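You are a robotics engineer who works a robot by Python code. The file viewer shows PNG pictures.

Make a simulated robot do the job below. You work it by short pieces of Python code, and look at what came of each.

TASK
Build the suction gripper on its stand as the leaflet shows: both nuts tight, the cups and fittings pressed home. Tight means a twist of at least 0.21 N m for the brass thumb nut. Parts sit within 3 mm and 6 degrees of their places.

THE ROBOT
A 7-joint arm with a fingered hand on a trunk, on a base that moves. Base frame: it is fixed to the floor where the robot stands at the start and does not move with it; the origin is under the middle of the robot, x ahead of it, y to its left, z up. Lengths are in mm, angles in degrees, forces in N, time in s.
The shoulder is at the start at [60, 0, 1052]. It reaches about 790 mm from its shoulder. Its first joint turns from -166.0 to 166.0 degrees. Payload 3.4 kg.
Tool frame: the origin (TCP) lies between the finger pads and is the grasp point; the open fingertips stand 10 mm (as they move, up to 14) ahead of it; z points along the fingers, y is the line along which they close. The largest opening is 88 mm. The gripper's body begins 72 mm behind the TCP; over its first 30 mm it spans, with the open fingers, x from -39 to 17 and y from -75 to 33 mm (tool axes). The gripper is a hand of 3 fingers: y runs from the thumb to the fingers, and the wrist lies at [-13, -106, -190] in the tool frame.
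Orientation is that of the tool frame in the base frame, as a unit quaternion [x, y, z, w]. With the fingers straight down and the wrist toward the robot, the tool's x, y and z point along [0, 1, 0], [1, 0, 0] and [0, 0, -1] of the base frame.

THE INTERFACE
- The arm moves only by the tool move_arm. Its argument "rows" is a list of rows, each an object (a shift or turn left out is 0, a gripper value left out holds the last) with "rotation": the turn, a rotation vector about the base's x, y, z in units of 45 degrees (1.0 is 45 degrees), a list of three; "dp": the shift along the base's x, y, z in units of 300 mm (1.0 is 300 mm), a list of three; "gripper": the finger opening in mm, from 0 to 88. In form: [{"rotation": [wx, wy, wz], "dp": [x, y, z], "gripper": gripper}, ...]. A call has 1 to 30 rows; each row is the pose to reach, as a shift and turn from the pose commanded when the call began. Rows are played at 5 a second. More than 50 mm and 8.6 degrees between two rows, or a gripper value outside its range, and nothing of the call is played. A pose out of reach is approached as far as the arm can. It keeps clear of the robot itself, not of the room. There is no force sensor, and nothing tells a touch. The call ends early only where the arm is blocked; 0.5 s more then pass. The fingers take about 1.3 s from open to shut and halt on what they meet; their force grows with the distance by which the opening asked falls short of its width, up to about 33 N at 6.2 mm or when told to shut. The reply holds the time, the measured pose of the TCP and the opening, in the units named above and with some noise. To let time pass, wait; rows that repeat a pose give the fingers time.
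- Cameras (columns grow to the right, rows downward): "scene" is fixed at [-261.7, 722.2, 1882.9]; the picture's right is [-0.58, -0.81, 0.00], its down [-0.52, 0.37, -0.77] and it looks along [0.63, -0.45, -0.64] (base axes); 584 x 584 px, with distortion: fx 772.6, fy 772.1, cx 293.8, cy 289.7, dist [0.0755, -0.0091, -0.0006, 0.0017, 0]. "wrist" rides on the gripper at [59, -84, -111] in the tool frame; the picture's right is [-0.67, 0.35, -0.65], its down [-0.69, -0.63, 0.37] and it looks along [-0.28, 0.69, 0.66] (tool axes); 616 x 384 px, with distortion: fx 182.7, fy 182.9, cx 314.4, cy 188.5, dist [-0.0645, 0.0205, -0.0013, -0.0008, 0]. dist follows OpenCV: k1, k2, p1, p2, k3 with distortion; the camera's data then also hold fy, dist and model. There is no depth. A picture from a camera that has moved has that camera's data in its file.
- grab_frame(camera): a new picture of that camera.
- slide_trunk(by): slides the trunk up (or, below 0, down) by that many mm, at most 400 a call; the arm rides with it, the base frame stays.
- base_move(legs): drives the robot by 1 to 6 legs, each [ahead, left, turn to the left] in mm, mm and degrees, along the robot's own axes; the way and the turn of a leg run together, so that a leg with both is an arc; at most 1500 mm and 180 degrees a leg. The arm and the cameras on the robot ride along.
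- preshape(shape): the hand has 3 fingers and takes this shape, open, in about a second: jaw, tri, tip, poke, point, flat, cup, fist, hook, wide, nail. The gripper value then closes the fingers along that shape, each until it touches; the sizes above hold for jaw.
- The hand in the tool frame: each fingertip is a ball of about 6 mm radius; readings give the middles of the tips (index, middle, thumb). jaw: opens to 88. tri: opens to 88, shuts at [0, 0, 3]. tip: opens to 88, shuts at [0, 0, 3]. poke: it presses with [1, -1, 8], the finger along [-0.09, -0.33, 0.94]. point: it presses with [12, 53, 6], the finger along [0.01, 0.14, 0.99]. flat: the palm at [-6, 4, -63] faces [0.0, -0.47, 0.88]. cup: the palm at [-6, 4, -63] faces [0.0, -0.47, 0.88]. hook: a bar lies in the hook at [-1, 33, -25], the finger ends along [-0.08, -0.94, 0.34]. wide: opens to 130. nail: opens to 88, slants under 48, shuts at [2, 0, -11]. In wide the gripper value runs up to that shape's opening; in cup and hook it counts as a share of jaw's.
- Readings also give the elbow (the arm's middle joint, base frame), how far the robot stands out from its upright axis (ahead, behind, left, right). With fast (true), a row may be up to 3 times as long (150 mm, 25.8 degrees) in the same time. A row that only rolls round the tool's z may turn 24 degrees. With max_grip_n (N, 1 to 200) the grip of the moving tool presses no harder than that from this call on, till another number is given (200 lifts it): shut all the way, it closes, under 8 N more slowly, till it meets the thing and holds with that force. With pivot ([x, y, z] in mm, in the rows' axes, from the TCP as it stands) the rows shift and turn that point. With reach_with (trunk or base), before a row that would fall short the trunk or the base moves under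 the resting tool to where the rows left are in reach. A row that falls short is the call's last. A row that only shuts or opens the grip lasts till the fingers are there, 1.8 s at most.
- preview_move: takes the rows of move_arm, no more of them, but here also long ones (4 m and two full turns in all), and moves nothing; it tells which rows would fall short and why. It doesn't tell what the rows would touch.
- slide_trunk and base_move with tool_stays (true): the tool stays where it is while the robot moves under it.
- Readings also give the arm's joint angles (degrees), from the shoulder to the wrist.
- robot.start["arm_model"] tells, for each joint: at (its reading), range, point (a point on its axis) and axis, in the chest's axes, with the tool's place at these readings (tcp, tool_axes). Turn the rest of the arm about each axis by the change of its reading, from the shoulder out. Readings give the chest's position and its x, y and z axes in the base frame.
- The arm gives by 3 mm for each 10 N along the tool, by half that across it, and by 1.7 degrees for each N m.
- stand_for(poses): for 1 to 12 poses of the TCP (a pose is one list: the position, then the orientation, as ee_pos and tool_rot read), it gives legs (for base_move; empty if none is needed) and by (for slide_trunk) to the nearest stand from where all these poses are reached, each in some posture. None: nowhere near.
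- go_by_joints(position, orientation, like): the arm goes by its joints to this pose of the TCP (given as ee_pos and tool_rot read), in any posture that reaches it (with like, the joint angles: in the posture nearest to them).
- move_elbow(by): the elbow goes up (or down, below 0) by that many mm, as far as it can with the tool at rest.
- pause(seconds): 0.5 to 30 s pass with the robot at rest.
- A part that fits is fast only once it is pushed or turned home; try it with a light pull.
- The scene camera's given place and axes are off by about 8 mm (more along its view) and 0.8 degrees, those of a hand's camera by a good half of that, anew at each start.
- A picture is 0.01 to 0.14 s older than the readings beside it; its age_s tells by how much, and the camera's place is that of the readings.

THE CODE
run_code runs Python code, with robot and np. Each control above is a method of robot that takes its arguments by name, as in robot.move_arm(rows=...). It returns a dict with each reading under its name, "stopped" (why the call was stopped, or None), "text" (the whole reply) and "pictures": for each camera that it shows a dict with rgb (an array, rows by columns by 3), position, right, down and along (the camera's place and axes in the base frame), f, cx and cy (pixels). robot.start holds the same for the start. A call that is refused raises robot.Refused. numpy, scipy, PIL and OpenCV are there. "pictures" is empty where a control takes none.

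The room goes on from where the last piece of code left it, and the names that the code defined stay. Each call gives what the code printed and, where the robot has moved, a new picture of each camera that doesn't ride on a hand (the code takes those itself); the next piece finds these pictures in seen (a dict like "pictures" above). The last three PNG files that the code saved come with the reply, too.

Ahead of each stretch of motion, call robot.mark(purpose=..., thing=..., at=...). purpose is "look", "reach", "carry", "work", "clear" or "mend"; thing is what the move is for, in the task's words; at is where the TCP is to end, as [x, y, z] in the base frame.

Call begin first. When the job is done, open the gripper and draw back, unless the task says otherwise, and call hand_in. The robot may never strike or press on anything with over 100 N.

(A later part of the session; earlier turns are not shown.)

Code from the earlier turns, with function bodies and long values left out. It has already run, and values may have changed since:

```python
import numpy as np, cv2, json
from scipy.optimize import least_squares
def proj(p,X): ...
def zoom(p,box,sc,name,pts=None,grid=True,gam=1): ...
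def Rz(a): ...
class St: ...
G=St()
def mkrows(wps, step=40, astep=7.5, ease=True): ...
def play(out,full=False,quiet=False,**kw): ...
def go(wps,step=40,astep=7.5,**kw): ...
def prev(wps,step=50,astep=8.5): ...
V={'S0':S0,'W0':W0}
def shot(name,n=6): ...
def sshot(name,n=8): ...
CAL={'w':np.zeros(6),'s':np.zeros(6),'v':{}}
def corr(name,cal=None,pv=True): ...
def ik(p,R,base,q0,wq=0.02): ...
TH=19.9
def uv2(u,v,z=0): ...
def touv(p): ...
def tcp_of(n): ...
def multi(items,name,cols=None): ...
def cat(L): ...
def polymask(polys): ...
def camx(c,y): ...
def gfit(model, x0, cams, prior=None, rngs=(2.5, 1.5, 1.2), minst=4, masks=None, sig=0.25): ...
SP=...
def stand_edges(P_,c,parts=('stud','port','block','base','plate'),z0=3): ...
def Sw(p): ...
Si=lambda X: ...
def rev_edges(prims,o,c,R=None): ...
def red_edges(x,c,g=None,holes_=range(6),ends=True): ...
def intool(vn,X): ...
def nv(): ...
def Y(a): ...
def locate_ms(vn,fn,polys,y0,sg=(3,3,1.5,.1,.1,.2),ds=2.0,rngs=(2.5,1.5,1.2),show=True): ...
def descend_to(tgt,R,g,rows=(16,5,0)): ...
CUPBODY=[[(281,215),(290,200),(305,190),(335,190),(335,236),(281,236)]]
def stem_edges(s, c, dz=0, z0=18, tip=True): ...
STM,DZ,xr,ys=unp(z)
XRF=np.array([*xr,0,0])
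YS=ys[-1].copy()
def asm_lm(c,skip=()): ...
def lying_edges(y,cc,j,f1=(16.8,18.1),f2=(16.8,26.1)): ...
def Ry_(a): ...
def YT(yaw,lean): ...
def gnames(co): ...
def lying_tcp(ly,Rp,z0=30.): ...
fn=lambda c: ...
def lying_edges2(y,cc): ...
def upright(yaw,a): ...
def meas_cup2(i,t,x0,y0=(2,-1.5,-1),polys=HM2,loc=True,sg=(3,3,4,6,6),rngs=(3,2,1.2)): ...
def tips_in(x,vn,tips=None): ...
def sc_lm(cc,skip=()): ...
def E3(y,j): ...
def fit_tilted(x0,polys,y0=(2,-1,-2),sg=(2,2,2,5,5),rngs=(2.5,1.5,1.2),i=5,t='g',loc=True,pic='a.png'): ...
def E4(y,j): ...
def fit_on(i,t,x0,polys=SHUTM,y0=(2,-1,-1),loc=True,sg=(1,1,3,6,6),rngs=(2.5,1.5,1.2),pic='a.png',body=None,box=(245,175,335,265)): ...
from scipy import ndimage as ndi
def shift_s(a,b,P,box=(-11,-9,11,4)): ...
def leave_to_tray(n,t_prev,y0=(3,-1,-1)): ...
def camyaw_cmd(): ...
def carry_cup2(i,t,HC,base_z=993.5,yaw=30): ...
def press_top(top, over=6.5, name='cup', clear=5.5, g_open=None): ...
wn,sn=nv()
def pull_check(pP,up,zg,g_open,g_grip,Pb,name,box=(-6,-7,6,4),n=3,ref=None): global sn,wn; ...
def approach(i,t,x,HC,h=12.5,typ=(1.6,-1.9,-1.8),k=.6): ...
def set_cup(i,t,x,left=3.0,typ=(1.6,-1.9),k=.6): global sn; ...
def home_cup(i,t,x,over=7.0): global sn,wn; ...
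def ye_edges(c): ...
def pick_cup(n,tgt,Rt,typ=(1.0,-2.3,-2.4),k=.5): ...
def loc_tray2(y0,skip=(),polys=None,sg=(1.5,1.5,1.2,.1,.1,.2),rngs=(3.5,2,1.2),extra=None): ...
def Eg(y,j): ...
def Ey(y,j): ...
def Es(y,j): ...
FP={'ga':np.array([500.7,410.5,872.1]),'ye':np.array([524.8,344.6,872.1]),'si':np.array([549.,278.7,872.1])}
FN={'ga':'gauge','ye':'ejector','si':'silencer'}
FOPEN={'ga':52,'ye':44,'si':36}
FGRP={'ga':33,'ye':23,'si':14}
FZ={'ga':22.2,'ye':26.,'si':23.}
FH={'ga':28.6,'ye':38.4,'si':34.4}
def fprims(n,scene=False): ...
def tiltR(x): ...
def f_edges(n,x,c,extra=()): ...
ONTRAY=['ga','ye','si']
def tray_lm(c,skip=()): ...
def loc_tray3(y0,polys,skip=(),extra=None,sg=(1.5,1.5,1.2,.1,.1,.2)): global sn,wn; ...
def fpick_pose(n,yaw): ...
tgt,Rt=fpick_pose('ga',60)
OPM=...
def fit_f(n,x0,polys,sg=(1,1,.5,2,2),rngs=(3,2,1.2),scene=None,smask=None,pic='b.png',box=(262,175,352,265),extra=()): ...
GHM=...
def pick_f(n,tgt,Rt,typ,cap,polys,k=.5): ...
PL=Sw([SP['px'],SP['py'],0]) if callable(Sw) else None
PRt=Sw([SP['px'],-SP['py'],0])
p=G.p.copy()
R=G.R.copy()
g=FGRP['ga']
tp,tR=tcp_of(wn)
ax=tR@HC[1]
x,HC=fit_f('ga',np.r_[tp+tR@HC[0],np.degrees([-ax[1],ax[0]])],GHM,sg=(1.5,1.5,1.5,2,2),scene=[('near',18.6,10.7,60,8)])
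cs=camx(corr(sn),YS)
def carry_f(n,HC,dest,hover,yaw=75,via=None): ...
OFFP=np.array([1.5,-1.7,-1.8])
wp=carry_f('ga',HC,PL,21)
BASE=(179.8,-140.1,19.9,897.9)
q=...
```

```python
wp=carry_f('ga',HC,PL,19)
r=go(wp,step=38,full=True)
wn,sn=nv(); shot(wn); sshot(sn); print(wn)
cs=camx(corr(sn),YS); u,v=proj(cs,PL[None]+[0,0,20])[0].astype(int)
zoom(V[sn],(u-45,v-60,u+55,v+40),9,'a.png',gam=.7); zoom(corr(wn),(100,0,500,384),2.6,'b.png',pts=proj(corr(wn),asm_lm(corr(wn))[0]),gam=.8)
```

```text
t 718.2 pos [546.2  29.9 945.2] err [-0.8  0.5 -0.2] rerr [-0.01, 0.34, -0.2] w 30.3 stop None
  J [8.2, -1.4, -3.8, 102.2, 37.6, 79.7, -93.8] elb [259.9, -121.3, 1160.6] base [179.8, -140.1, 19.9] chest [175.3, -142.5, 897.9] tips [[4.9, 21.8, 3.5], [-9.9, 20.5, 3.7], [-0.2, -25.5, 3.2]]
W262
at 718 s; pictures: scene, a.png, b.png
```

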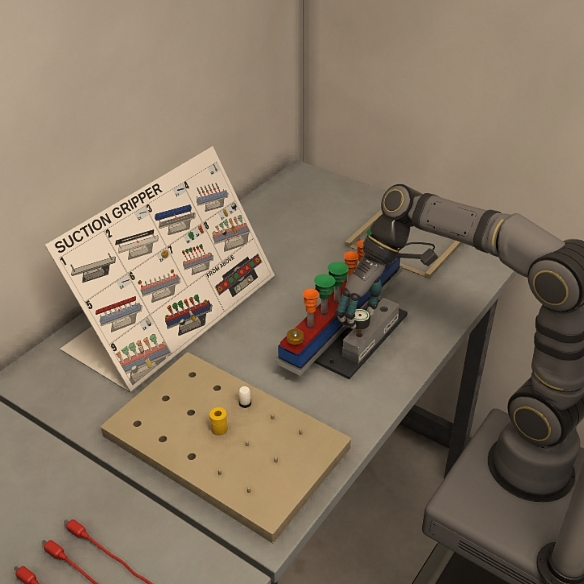

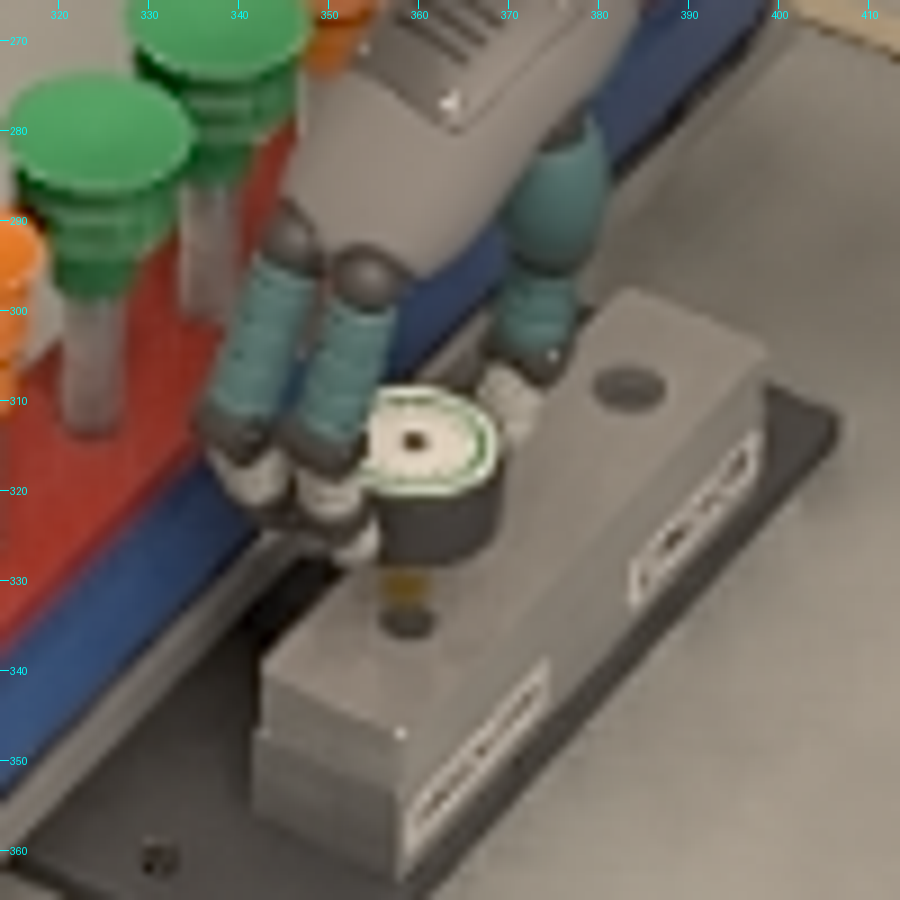

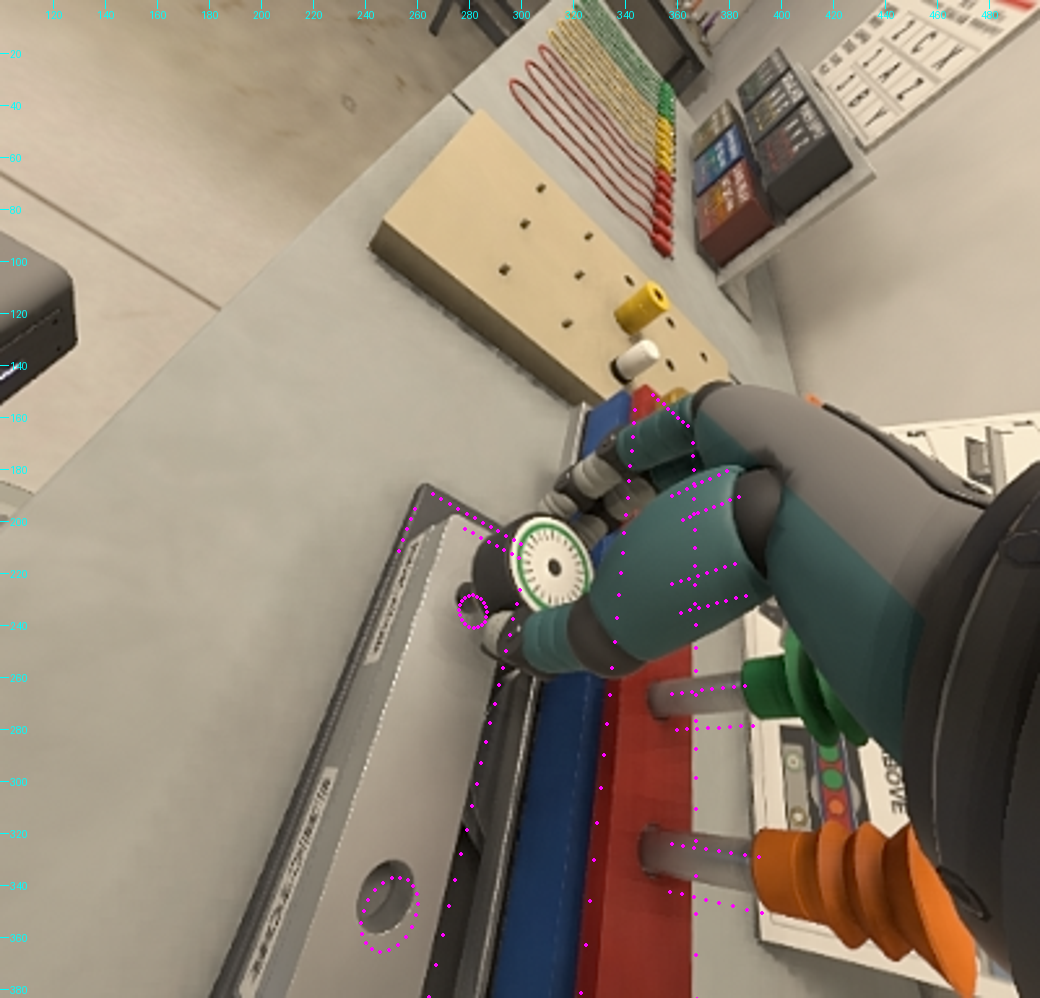

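```python
GB=[[(280,195),(330,192),(330,240),(290,240),(280,228)]]
def port_lm(c,stems=(2,3,4)):
    E=[stem_edges(STM[i],c,DZ,tip=False) for i in stems]+[stand_edges(SP,c,('port','block','base'))]
    X,T=red_edges(XRF,c,holes_=[],ends=False)[:2]; k=np.array([Si(p)[0]<0 for p in X]); E.append((X[k],T[k]))
    if ONTRAY: E.append(tray_lm(c))
    return cat(E)
y=locate_ms(wn,port_lm,list(GHM)+GB,(3,-2.5,-.8),sg=(2.5,2.5,1.5,.15,.15,.2),ds=1.5,rngs=(3,2,1.2)); ok=gfit.ok[0]; c=corr(wn)
zoom(c,(200,90,460,384),3.4,'a.png',pts=proj(c,port_lm(c)[0][ok]),gam=.8)
c0=corr(sn)
def sport(cc): return stand_edges(SP,cc,('port',))
SHM=[[(335,300),(371,300),(371,333),(335,333)]]
ysp,sd,info=gfit(lambda y,j:(camx(c0,y),)+cat([sport(camx(c0,y)),stem_edges(STM[0],camx(c0,y),DZ,tip=False),stem_edges(STM[1],camx(c0,y),DZ,tip=False)]),YS,[c0],prior=lambda y:(y-YS)/np.array([1,1,1,.001,.001,.001]),masks=[polymask(SHM)],rngs=(1.5,1.2)); print(YS,ysp,sd,info)
tp,tR=tcp_of(wn); ax=tR@HC[1]
SGA=[('side',16.7,28.6,0,150,14),('near',18.6,10.7,60,10),('cyl',18.6,13.5,24,4),('cyl',5.3,-10,-4,3),('near',5.3,-12,60,6)]
x,HC=fit_f('ga',np.r_[tp+tR@HC[0],np.degrees([-ax[1],ax[0]])],GHM,sg=(1.5,1.5,1.5,2,2),scene=SGA,smask=[[(335,295),(356,295),(355.5,329),(335,329)]])
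print('shank end - port',x[:3]+tiltR(x)[:,2]*-12-PL)
```

```text
loc W262 [ 3.6  -1.95 -0.9  -0.07 -0.18 -0.17] [0.23 0.09 0.2 ] [(209, 0.11)] tcp-cmd [ 2.4  -1.81 -1.04] [-0.02  0.14 -0.24]
[ 0.4 -0.2 -0.2  0.   0.  -0. ] [ 0.4 -0.3 -0.3  0.   0.  -0. ] [0.5 0.4 0.6 0.  0.  0. ] [(62, 0.18)]
ga [550.38  27.93 920.71  -0.36  -0.35] [0.15 0.16 0.12 0.31 0.33] [(38, 0.12), (36, 0.13)] seat in tool [-1.08  0.29 23.61] axis in tool [0.46 0.38]
shank end - port [ 1.5 -0.1  7.7]
at 718 s; pictures: a.png, b.png
```

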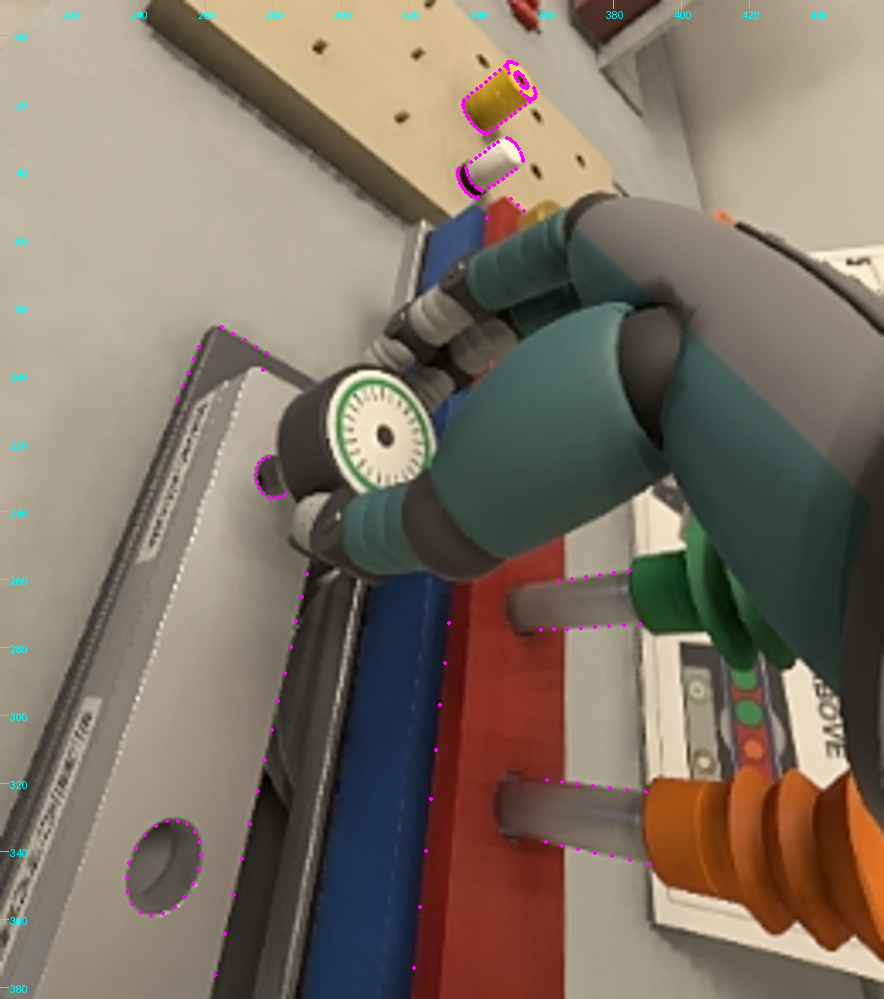

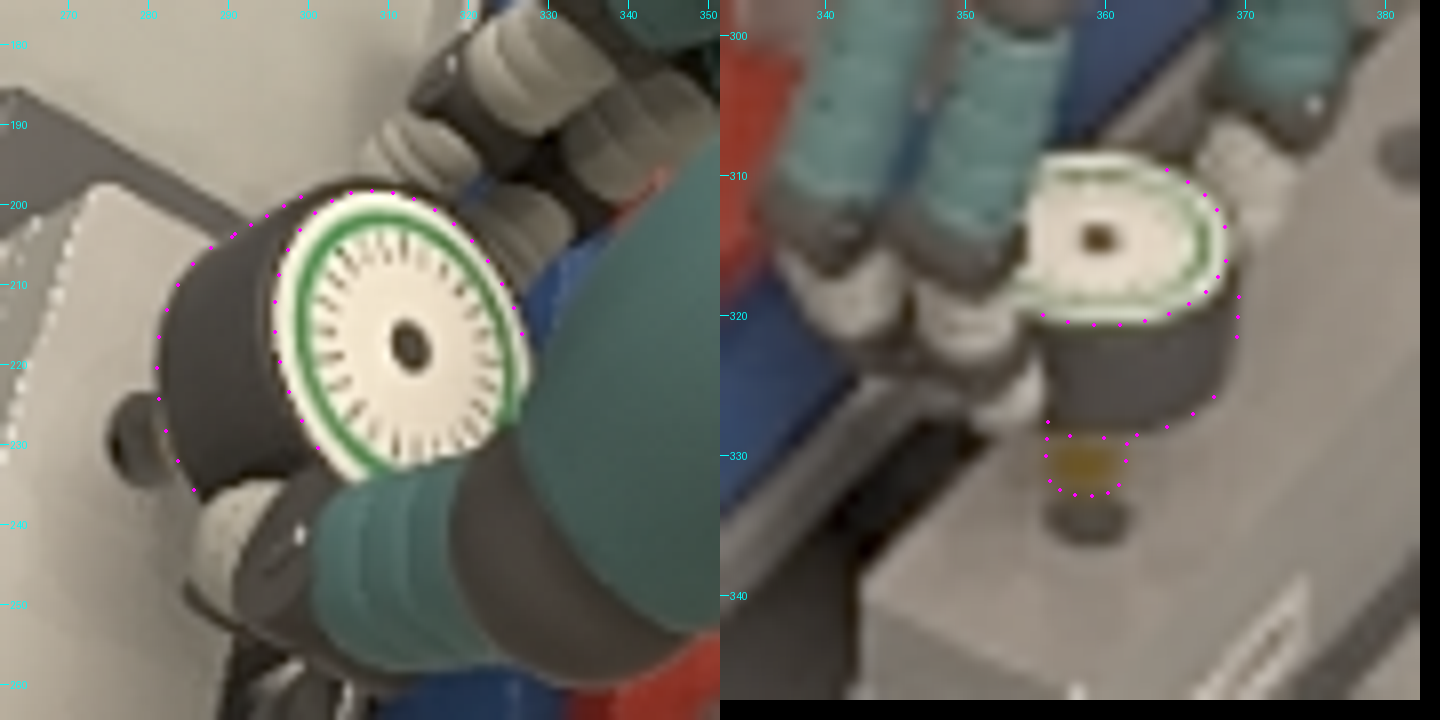

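```python
def meas_f(n,HC,dest,polys,scene,smask,L,lm=port_lm,body=GB,y0=(3.4,-1.9,-.9),sg=(1.5,1.5,1.5,2,2)):
    global wn,sn
    wn,sn=nv(); shot(wn); sshot(sn); print(wn)
    locate_ms(wn,lm,list(polys)+body,y0,sg=(2,2,1.5,.15,.15,.2),ds=1.5)
    tp,tR=tcp_of(wn); ax=tR@HC[1]
    x,HC=fit_f(n,np.r_[tp+tR@HC[0],np.degrees([-ax[1],ax[0]])],polys,sg=sg,scene=scene,smask=smask)
    e=x[:3]-tiltR(x)[:,2]*L-dest; print('shank end - hole',np.round(e,2),'seat above %.2f'%(x[2]-dest[2])); return x,HC,e
def nudge(e,h,g,typ,k=.5):
    cur=tcp_of(wn)[0]-G.p; d=np.r_[-e[:2],h-e[2]]+k*(cur-np.array(typ)); p=G.p+d
    play([(G.p+d*[.8,.8,.55],G.R,g),(p,G.R,g),(p,G.R,g)],full=True)
e=x[:3]-tiltR(x)[:,2]*12-PL
nudge(e,3,33,(2.0,-1.8,-1.7))
SMK=[[(335,295),(356,295),(355.5,331),(335,331)]]
x,HC,e=meas_f('ga',HC,PL,GHM,SGA[:4],SMK,12)
```

```text
t 719.0 pos [545.3  28.1 940.1] err [-0.3 -1.4 -0.9] rerr [-0.01, 0.23, -0.2] w 30.3 stop None
  J [8.2, -1.6, -3.8, 103.3, 37.7, 78.9, -94.3] elb [261.1, -120.0, 1161.3] base [179.8, -140.1, 19.9] chest [175.3, -142.5, 897.9] tips [[4.9, 21.8, 3.5], [-9.9, 20.5, 3.7], [-0.2, -25.5, 3.2]]
W263
loc W263 [ 3.06 -1.71  0.56 -0.09 -0.06 -0.07] [0.22 0.09 0.2 ] [(206, 0.11)] tcp-cmd [ 2.26 -1.75 -1.53] [-0.04  0.24 -0.22]
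ga [549.04  28.25 915.58  -0.66  -0.64] [0.15 0.19 0.14 0.33 0.36] [(38, 0.18), (31, 0.1)] seat in tool [-1.27  0.4  23.87] axis in tool [0.83 0.69]
shank end - hole [0.3 0.1 2.6] seat above 14.57
at 719 s; pictures: scene, b.png
```

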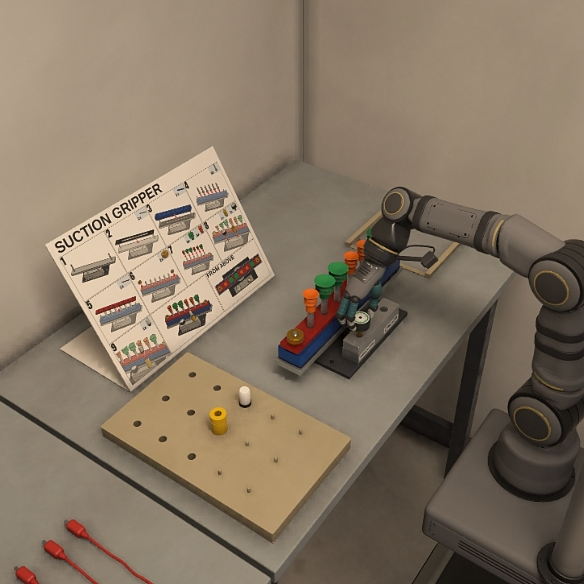

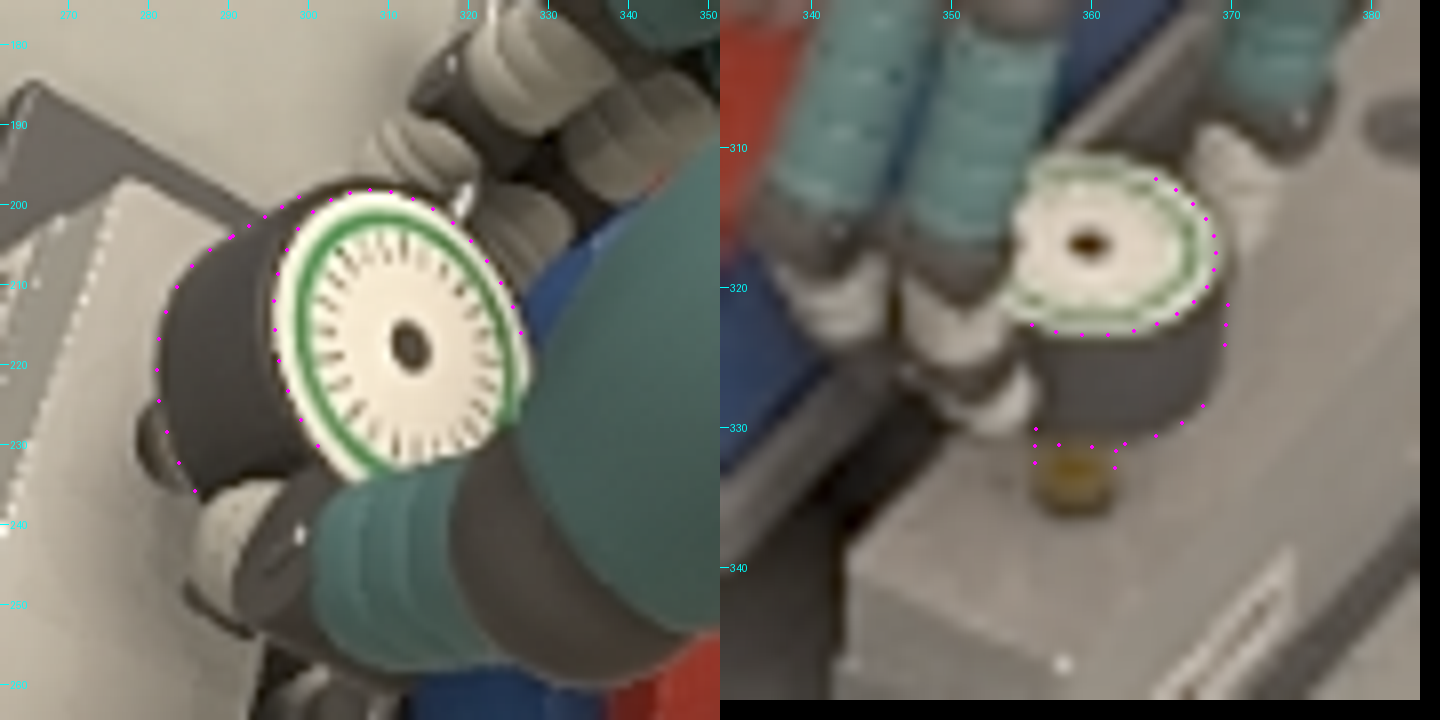

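```python
def held_shift(ref,box):
    im=robot.grab_frame(camera='wrist')['pictures']['wrist']['rgb'].astype(np.float32)
    A=cv2.cvtColor(V[ref]['rgb'].astype(np.float32),cv2.COLOR_RGB2GRAY); B=cv2.cvtColor(im,cv2.COLOR_RGB2GRAY)
    t=A[box[1]:box[3],box[0]:box[2]]; m=cv2.matchTemplate(B[box[1]-8:box[3]+8,box[0]-8:box[2]+8],t,cv2.TM_CCOEFF_NORMED)
    _,mx,_,l=cv2.minMaxLoc(m); return np.array(l)-8,round(mx,2)
import cv2
def insert_f(n,e,seat,box,left=2.5,typ=(2.1,-1.8),k=.5):
    g=FGRP[n]; R=G.R.copy(); cur=(tcp_of(wn)[0]-G.p)[:2]; p=G.p+np.r_[-e[:2]+k*(cur-np.array(typ)),0]; d=seat-left; h1=e[2]+4
    r=play([(p-[0,0,h],R,g) for h in(h1*.35,h1*.7,h1)],full=True)
    s,mx=held_shift(wn,box); ez=r['ee_pos'][2]-G.p[2]; print('in-hand shift',s,mx,'z err',ez)
    if np.abs(s).max()>1 or ez>1.8 or mx<.6: print('NOT IN - holding'); return False
    r=play([(p-[0,0,h],R,g) for h in((h1+d)/2,d,d)]+[(p-[0,0,d],R,FOPEN[n])],full=True); return True
ok_=insert_f('ga',e,14.57,(298,202,324,230))
wn,sn=nv(); shot(wn); sshot(sn); print(wn)
locate_ms(wn,port_lm,list(OPM)+GB,(3.2,-1.8,-.3),sg=(2,2,1.5,.15,.15,.2),ds=1.5)
x,_=fit_f('ga',np.r_[PL+[0,0,1.2],0,0],OPM,sg=(1,1,3,3,3),scene=SGA[:3],smask=[[(335,295),(353,295),(353,335),(335,335)]]); print('seat - port',x[:3]-PL)
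```

```text
t 719.9 pos [544.4  28.7 932.8] err [-1.1 -0.7 -1.6] rerr [-0.01, 0.34, -0.2] w 30.3 stop None
  J [8.2, -1.7, -3.9, 104.5, 37.8, 78.1, -95.1] elb [257.8, -122.6, 1158.7] base [179.8, -140.1, 19.9] chest [175.3, -142.5, 897.9] tips [[4.9, 21.8, 3.5], [-9.9, 20.5, 3.7], [-0.2, -25.5, 3.2]]
in-hand shift [0 0] 0.93 z err -1.61185578661798
t 721.8 pos [545.9  27.8 928.5] err [ 0.4 -1.6 -0.4] rerr [-0.01, 0.23, -0.2] w 51.0 stop None
  J [8.2, -1.4, -3.8, 105.3, 38.0, 77.2, -95.7] elb [258.4, -119.9, 1160.3] base [179.8, -140.1, 19.9] chest [175.3, -142.5, 897.9] tips [[5.3, 32.4, 3.6], [-9.2, 32.6, 3.9], [-0.2, -33.2, 0.9]]
W264
loc W264 [ 3.42 -1.41 -0.5  -0.17  0.01 -0.11] [0.2  0.09 0.21] [(199, 0.11)] tcp-cmd [ 1.64 -1.99 -1.37] [-0.04  0.19 -0.25]
ga [548.11  27.91 902.06  -0.56   0.8 ] [0.14 0.19 0.13 0.33 0.33] [(36, 0.13), (30, 0.19)] seat in tool [-1.11  0.4  25.48] axis in tool [-0.65  0.47]
seat - port [-0.8 -0.1  1.1]
at 722 s; pictures: scene, b.png
```

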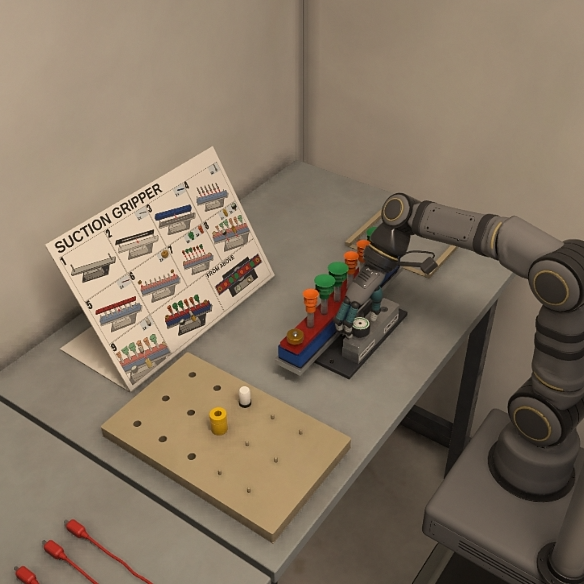

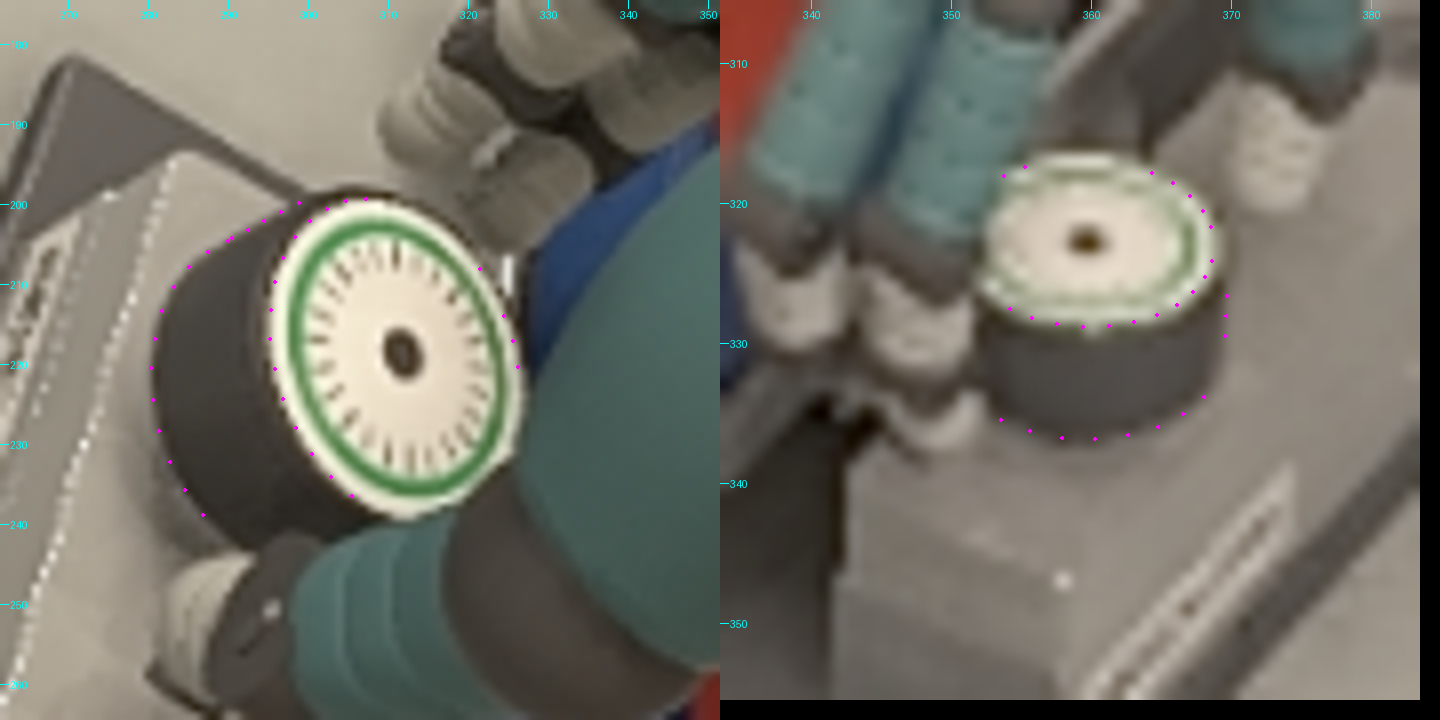

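```python
FEAT='gr'
def shift_s(a,b,P,box=(-11,-9,11,4)):
    cs=camx(corr(a),YS); u,v=proj(cs,np.array([P]))[0]; dv=(proj(cs,np.array([P])+[0,0,1.])[0]-[u,v])
    def feat(n):
        im=V[n]['rgb']; z={'gr':(im[...,1]-im[...,0])/(im.sum(2)+20)*300,'lum':im.mean(2)*.5,'yb':(im[...,0]+im[...,1]-2*im[...,2])/(im.sum(2)+20)*150}[FEAT]; return ndi.gaussian_filter(z,0.7)
    A,B=feat(a),feat(b); yy,xx=np.mgrid[box[1]:box[3]+1,box[0]:box[2]+1]; yy=yy+round(v); xx=xx+round(u)
    f=lambda d:(ndi.map_coordinates(B,[yy+d[1],xx+d[0]],order=3)*d[2]+d[3]-A[yy,xx]).ravel()
    o=least_squares(f,[0,0,1,0],loss='soft_l1',f_scale=3); return np.round([o.x[0],o.x[1],o.x[1]/dv[1]],2)
def home_f(n,x,dest,Pb,box,over=7.0,cap=3):
    global wn,sn
    SB=sn
    pP,up=press_top(x[:3]+tiltR(x)[:,2]*FH[n],over=over,name=FN[n])
    wn,sn=nv(); shot(wn,1); sshot(sn); print(wn,'press shift',shift_s(SB,sn,Pb,box=box)); sp=sn
    pull_check(pP,up,dest[2]+FZ[n]+.6,FOPEN[n],FGRP[n],Pb,FN[n],box=box,n=cap); print('vs before press',shift_s(SB,sn,Pb,box=box))
    cs=camx(corr(sn),YS); u,v=proj(cs,np.array([Pb]))[0].astype(int)
    multi([(V[s_],(u-22,v-30,u+22,v+14),11,None,.7) for s_ in(SB,sp,sn)],'b.png',3)
FEAT='lum'
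home_f('ga',x,PL,PL,(-3,-6,8,4))
```

```text
t 726.3 pos [544.2  28.8 939.3] err [-0.9  0.4  5.5] rerr [0.11, 0.0, -0.2] w 0.0 stop None
  J [8.2, -1.9, -4.0, 103.9, 37.8, 78.7, -94.7] elb [257.1, -119.7, 1160.2] base [179.8, -140.1, 19.9] chest [176.1, -142.8, 898.5] tips [[5.2, 0.7, 3.0], [-9.9, 0.3, 3.0], [-0.3, -3.8, 1.6]]
W265 press shift [ 0.   0.1 -0.3]
t 729.9 pos [545.1  27.7 922.5] err [ 0.  -0.7 -1.3] rerr [-0.01, 0.34, -0.2] w 35.0 stop None
  J [8.2, -1.5, -4.0, 106.3, 38.1, 76.6, -96.5] elb [261.8, -118.4, 1158.4] base [179.8, -140.1, 19.9] chest [176.4, -141.9, 898.4] tips [[5.2, 21.2, 2.9], [-8.5, 24.3, 3.4], [0.2, -24.4, 2.0]]
t 731.1 pos [544.2  27.4 928.5] err [-0.9 -1.  -1.3] rerr [-0.01, 0.34, -0.2] w 32.9 stop None
  J [8.1, -1.7, -3.9, 105.4, 37.9, 77.4, -95.7] elb [260.9, -121.2, 1159.2] base [179.8, -140.1, 19.9] chest [176.5, -142.0, 898.4] tips [[5.2, 21.2, 2.9], [-9.8, 22.3, 2.6], [-0.5, -24.0, 3.1]]
W266 hand rose 6.0 part shift [-0.   0.2 -0.6]
vs before press [ 0.2  0.4 -0.9]
at 731 s; pictures: scene, a.png, b.png
```

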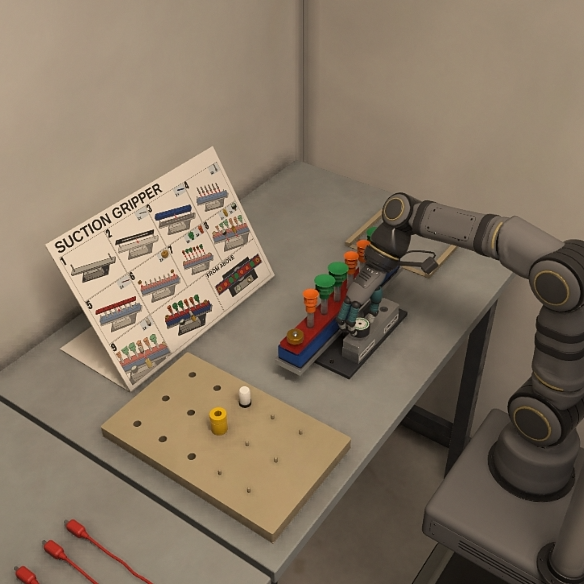

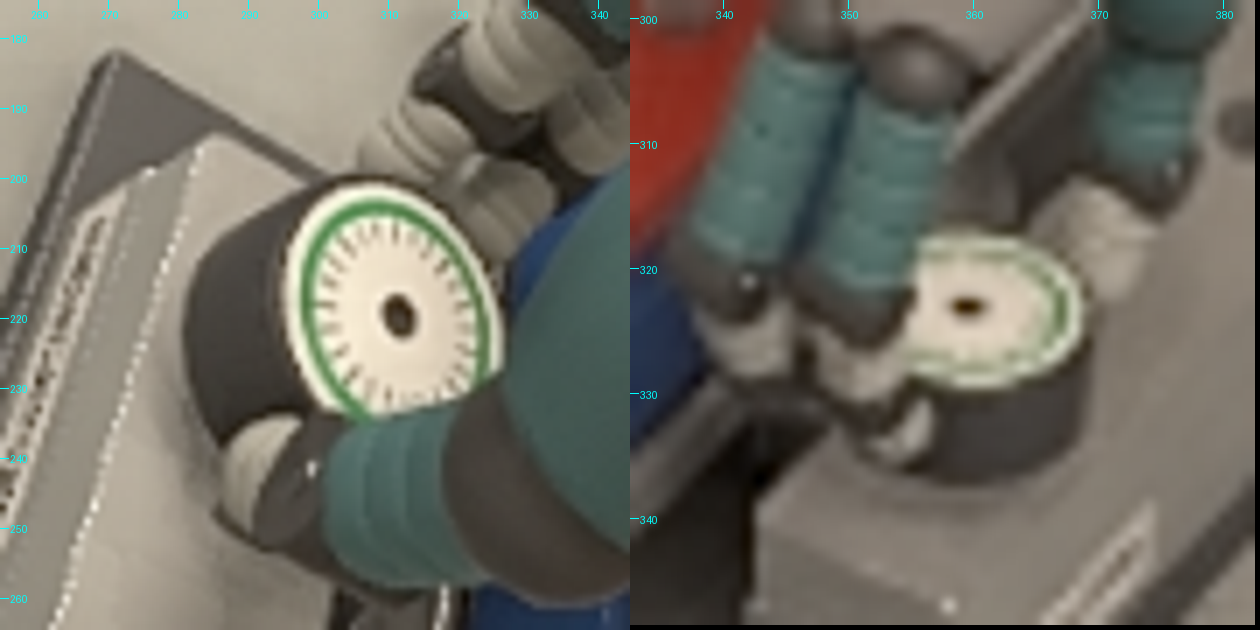

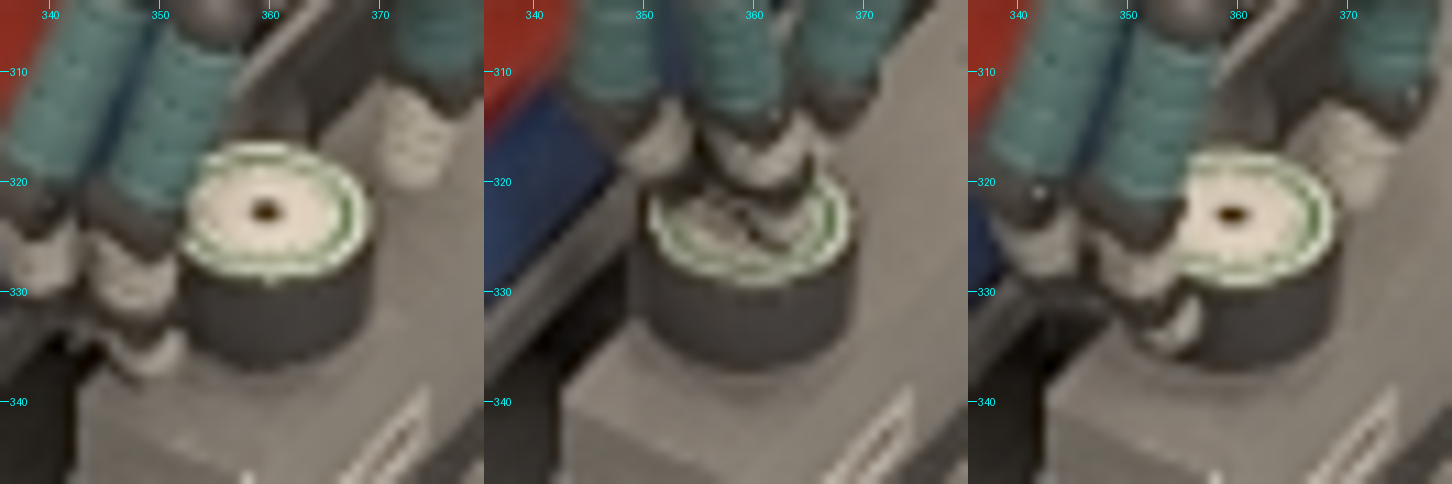

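```python
FGRP['ye']=22; GX=np.r_[PL,0,0]
def port_to_tray(n,nprev,zup,yaw=60,typ=(1.2,-1.2,-2.2),hov=30):
    p=G.p.copy(); R=G.R; u0,v0,_=touv(p); g0=FOPEN[nprev]
    tgt,Rt=fpick_pose(n,yaw); ph=tgt-np.array(typ)+[0,0,hov]; u1,v1,_=touv(ph)
    robot.mark(purpose='clear',thing=FN[nprev],at=[p[0],p[1],zup])
    play([(p,R,g0),(p+[0,0,8],R,g0),(np.r_[p[:2],zup-12],R,g0)],quiet=True,max_grip_n=5)
    robot.mark(purpose='reach',thing=FN[n],at=list(tgt))
    g=FOPEN[n]; zt=max(zup+4,968)
    wp=[(uv2(u0-5,v0+18,zup+2),R,g0),(uv2(u0-6,-30,zt),Y(73),g),(uv2(548+(u1-611)*.2,min(45,v1-40),zt),Y(66),g),(ph+Rz(TH)@[-8,-8,14],Rt,g),(ph+[0,0,4],Rt,g),(ph,Rt,g),(ph,Rt,g)]
    r=go(wp,step=42,full=True)
    y=loc_tray3((3.2,-1.2,-1),OPM); print('tcp-target',tcp_of(wn)[0]-tgt); return tgt,Rt
tgt,Rt=port_to_tray('ye','ga',960)
```

```text
t 736.4 pos [521.4 345.7 930.3] err [-0.3  0.9 -0. ] rerr [0.23, -0.02, -0.11] w 43.8 stop None
  J [-21.1, 26.5, 15.7, 70.0, 11.4, 51.1, -31.2] elb [337.6, -19.3, 1118.1] base [179.8, -140.1, 19.9] chest [176.4, -141.6, 898.4] tips [[5.4, 28.1, 3.6], [-10.2, 28.1, 3.0], [-0.1, -28.9, 2.9]]
W267
loc W267 [ 3.9  -0.11 -0.79  0.01  0.04  0.12] [0.26 0.3  0.18] [(107, 0.11)] tcp-cmd [ 1.85 -0.64 -1.28] [ 0.24 -0.09  0.09]
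tcp-target [ 0.6  0.6 30.9]
at 736 s; pictures: scene, a.png
```

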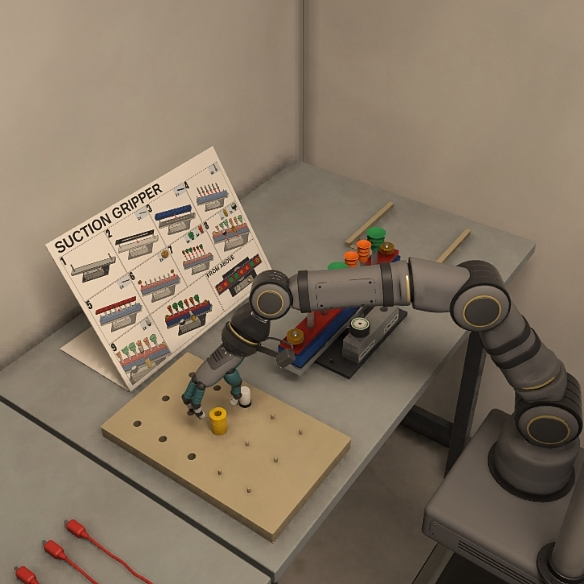

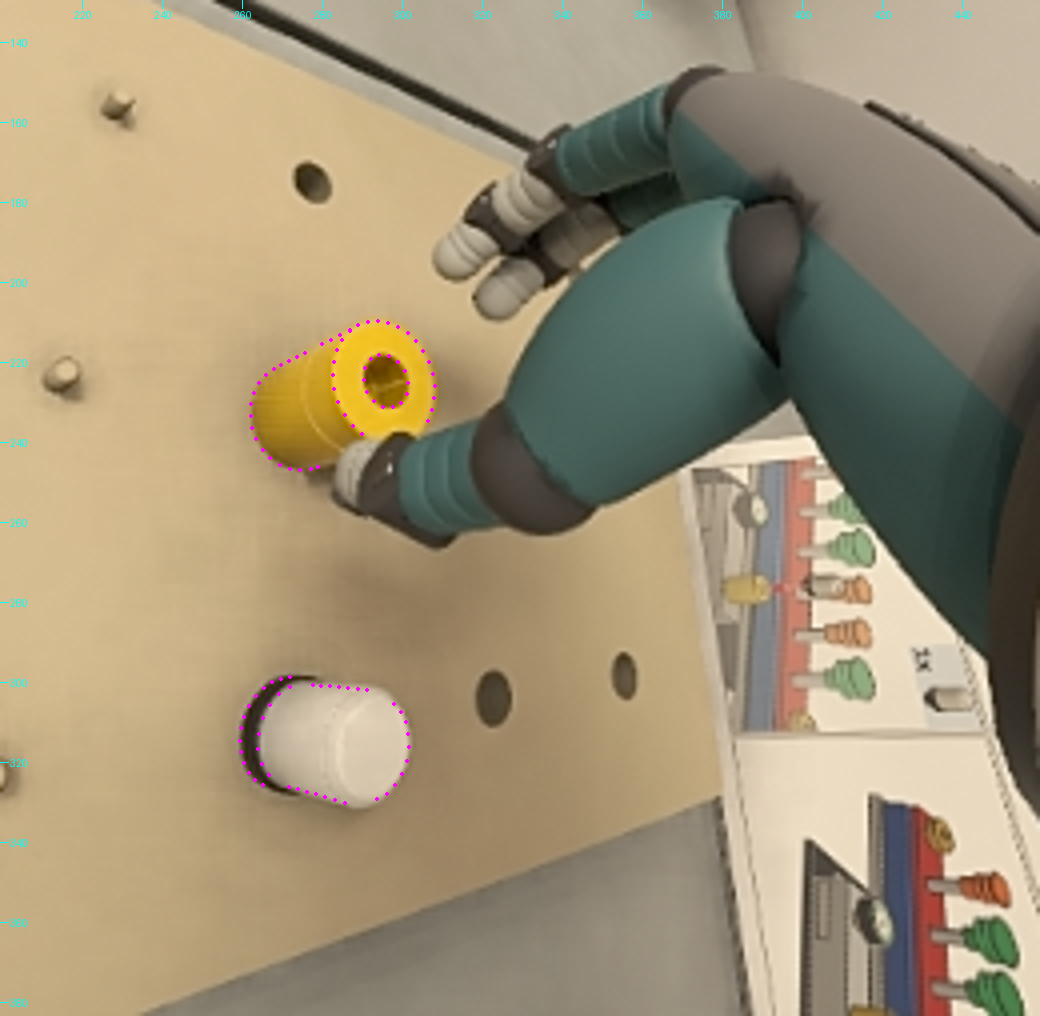

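```python
YHM=[[(286,240),(291,231),(303,228),(318,227),(327,220),(331,207),(324,199),(312,196),(304,203),(303,192),(313,178),(335,160),(372,146),(420,140),(616,120),(616,384),(470,384),(440,300),(395,235),(350,266),(305,262)]]
x,HC=pick_f('ye',tgt,Rt,(1.7,-.9,-2.0),5,YHM)
```

```text
t 739.4 pos [519.9 343.3 898.2] err [-1.2 -1.1 -1.5] rerr [0.23, -0.02, -0.11] w 24.2 stop None
  J [-20.3, 26.6, 16.3, 75.6, 12.3, 45.6, -33.1] elb [339.0, -20.2, 1112.9] base [179.8, -140.1, 19.9] chest [176.4, -141.5, 898.4] tips [[4.7, 16.5, 3.4], [-9.8, 17.3, 3.0], [-0.2, -17.9, 2.1]]
W268
loc W268 [ 3.35 -1.29 -1.31 -0.03  0.06 -0.03] [0.34 0.32 0.28] [(46, 0.25)] tcp-cmd [ 2.16 -1.16 -2.01] [ 0.26 -0.02 -0.08]
ye [525.37 344.48 872.31   0.37  -0.38] [0.16 0.23 0.31 0.25 0.2 ] [(48, 0.1)] seat in tool [-1.84  1.49 25.42] axis in tool [ 0.34 -0.18]
[[  17.8   22.    99.9]
 [  19.4   22.3   54.2]
 [  17.8   23.4 -104.1]]
at 739 s; pictures: scene, a.png, b.png
```

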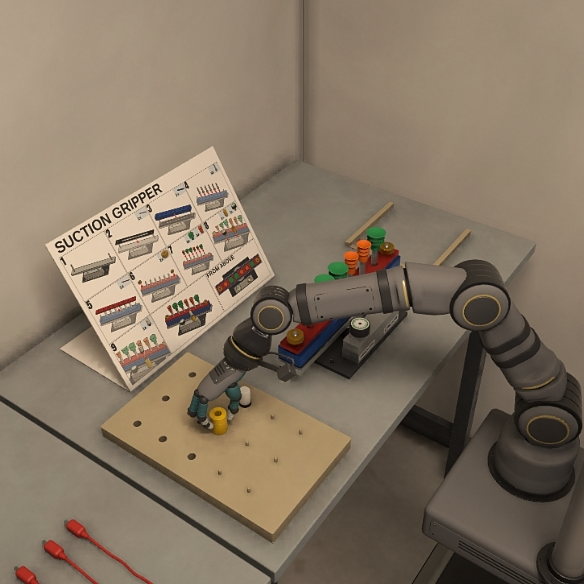

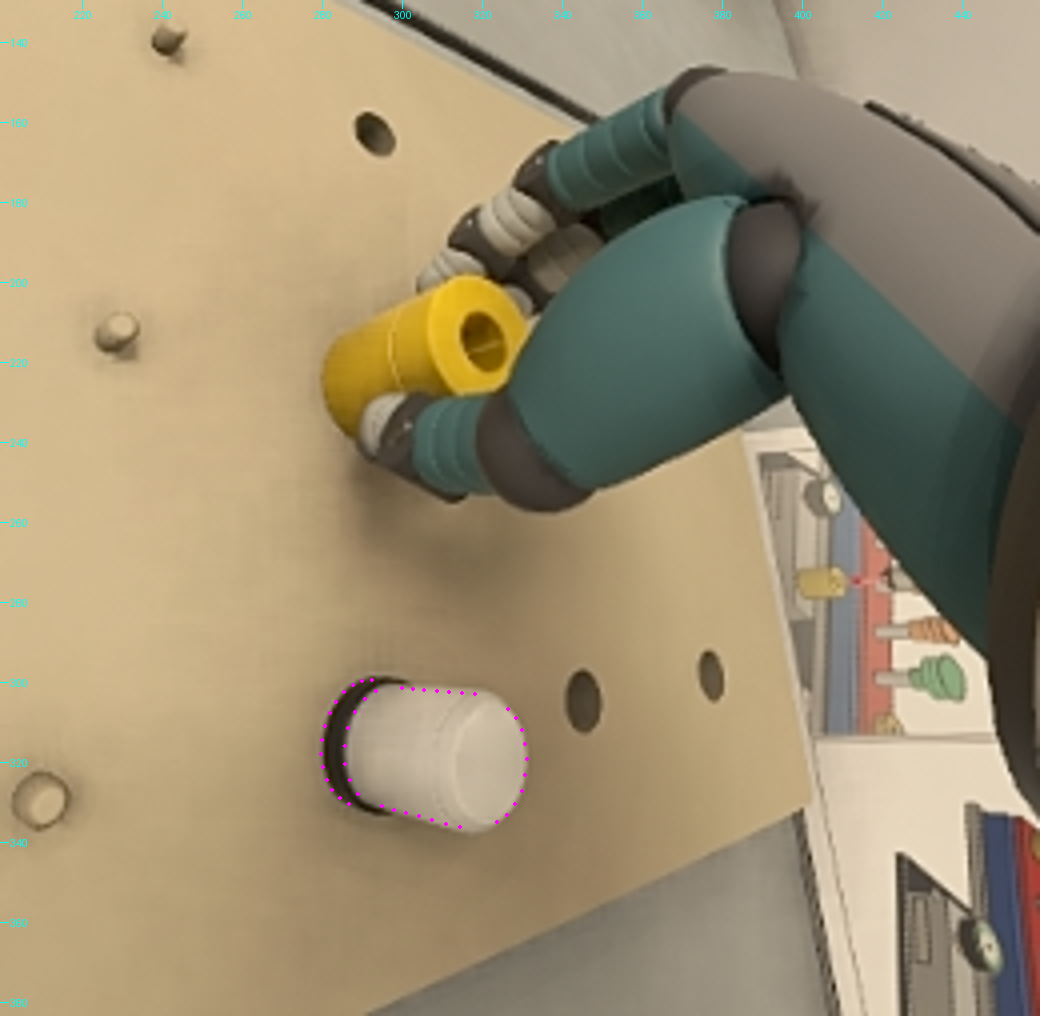

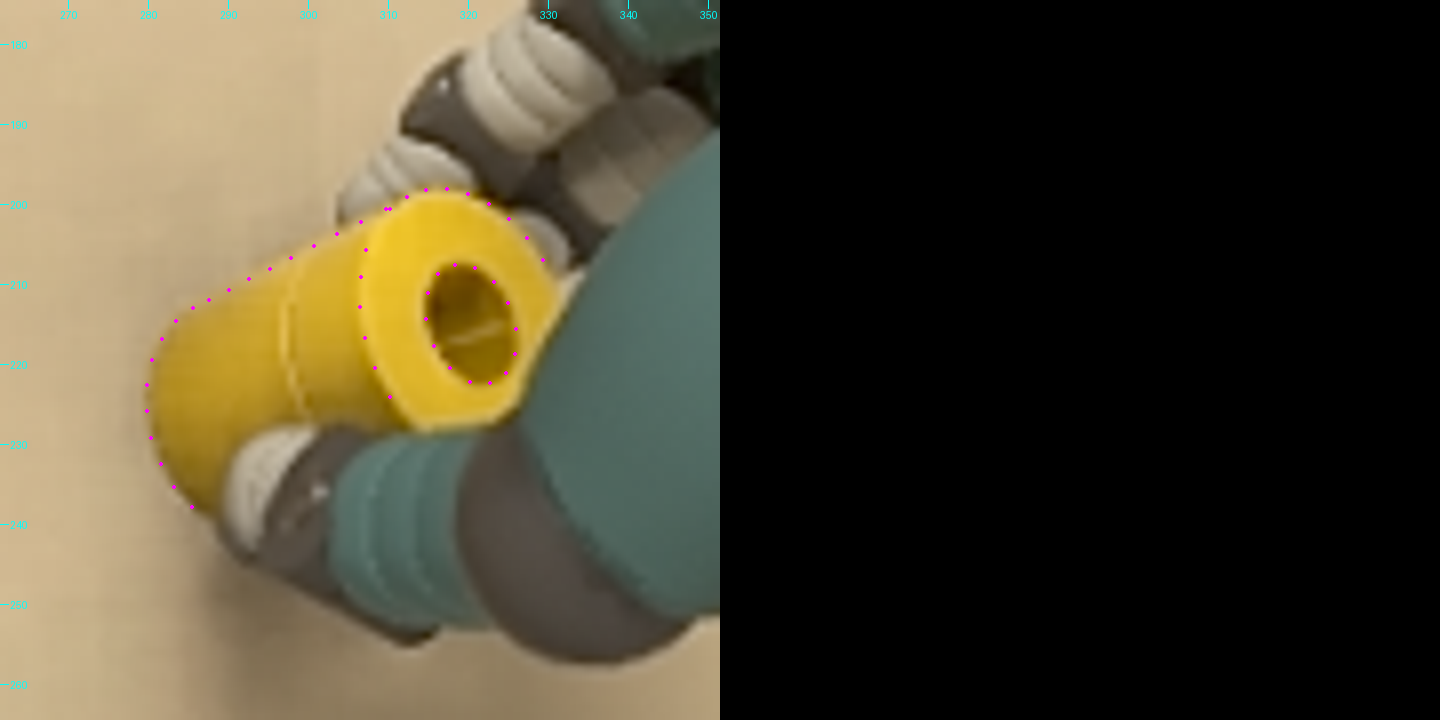

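```python
OFFP=np.array([2.4,-1.9,-1.5])
def carry_f2(n,HC,dest,hover,yaw=75,zt=984):
    g=FGRP[n]; R2=Y(yaw); p2=dest+[0,0,hover]-R2@HC[0]-OFFP; y0=camyaw_cmd(); p=G.p.copy(); R=G.R
    u0,v0,z0=touv(p); u2,v2,z2=touv(p2); zt=max(zt,z2+10)
    robot.mark(purpose='carry',thing=FN[n],at=list(p2-[0,0,hover]))
    wp=[(p+[0,0,h],R,g) for h in(4,12,26,48)]
    wp+=[(uv2(u0-22,v0-8,z0+72),Y(y0+2),g),(uv2(540,min(v0-60,45),zt),Y(y0+(yaw-y0)*.5),g),(uv2(u2-8,-30,zt+2),Y(yaw-3),g),(uv2(u2-6,v2+48,zt),R2,g),(uv2(u2-2,v2+14,z2+min(17,zt-z2-2)),R2,g),(uv2(u2-.3,v2+2,z2+6),R2,g),(p2+[0,0,1.5],R2,g),(p2,R2,g),(p2,R2,g)]
    return wp
wp=carry_f2('ye',HC,PRt,21); prev(wp)
r=go(wp,step=38,full=True)
wn,sn=nv(); shot(wn); sshot(sn); print(wn)
cs=camx(corr(sn),YS); u,v=proj(cs,PRt[None]+[0,0,20])[0].astype(int)
zoom(V[sn],(u-45,v-55,u+35,v+35),10,'a.png',gam=.7); zoom(corr(wn),(100,0,500,384),2.6,'b.png',gam=.8)
```

```text
every row is in reach
fingertips at the last pose, as now bent (base frame): [[568.0, -40.0, 945.0], [583.0, -39.0, 945.0], [576.0, -75.0, 946.0]]
t 744.5 pos [574.4 -56.6 949.2] err [-1.3 -0.1  0.3] rerr [0.34, 0.01, -0.43] w 23.0 stop None
  J [15.6, 4.1, -11.4, 95.4, 37.3, 89.5, -104.8] elb [285.9, -127.0, 1155.8] base [179.8, -140.1, 19.9] chest [176.5, -142.1, 898.4] tips [[4.7, 16.5, 3.4], [-9.8, 17.3, 3.0], [0.0, -18.2, 2.8]]
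W269
at 745 s; pictures: scene, a.png, b.png
```

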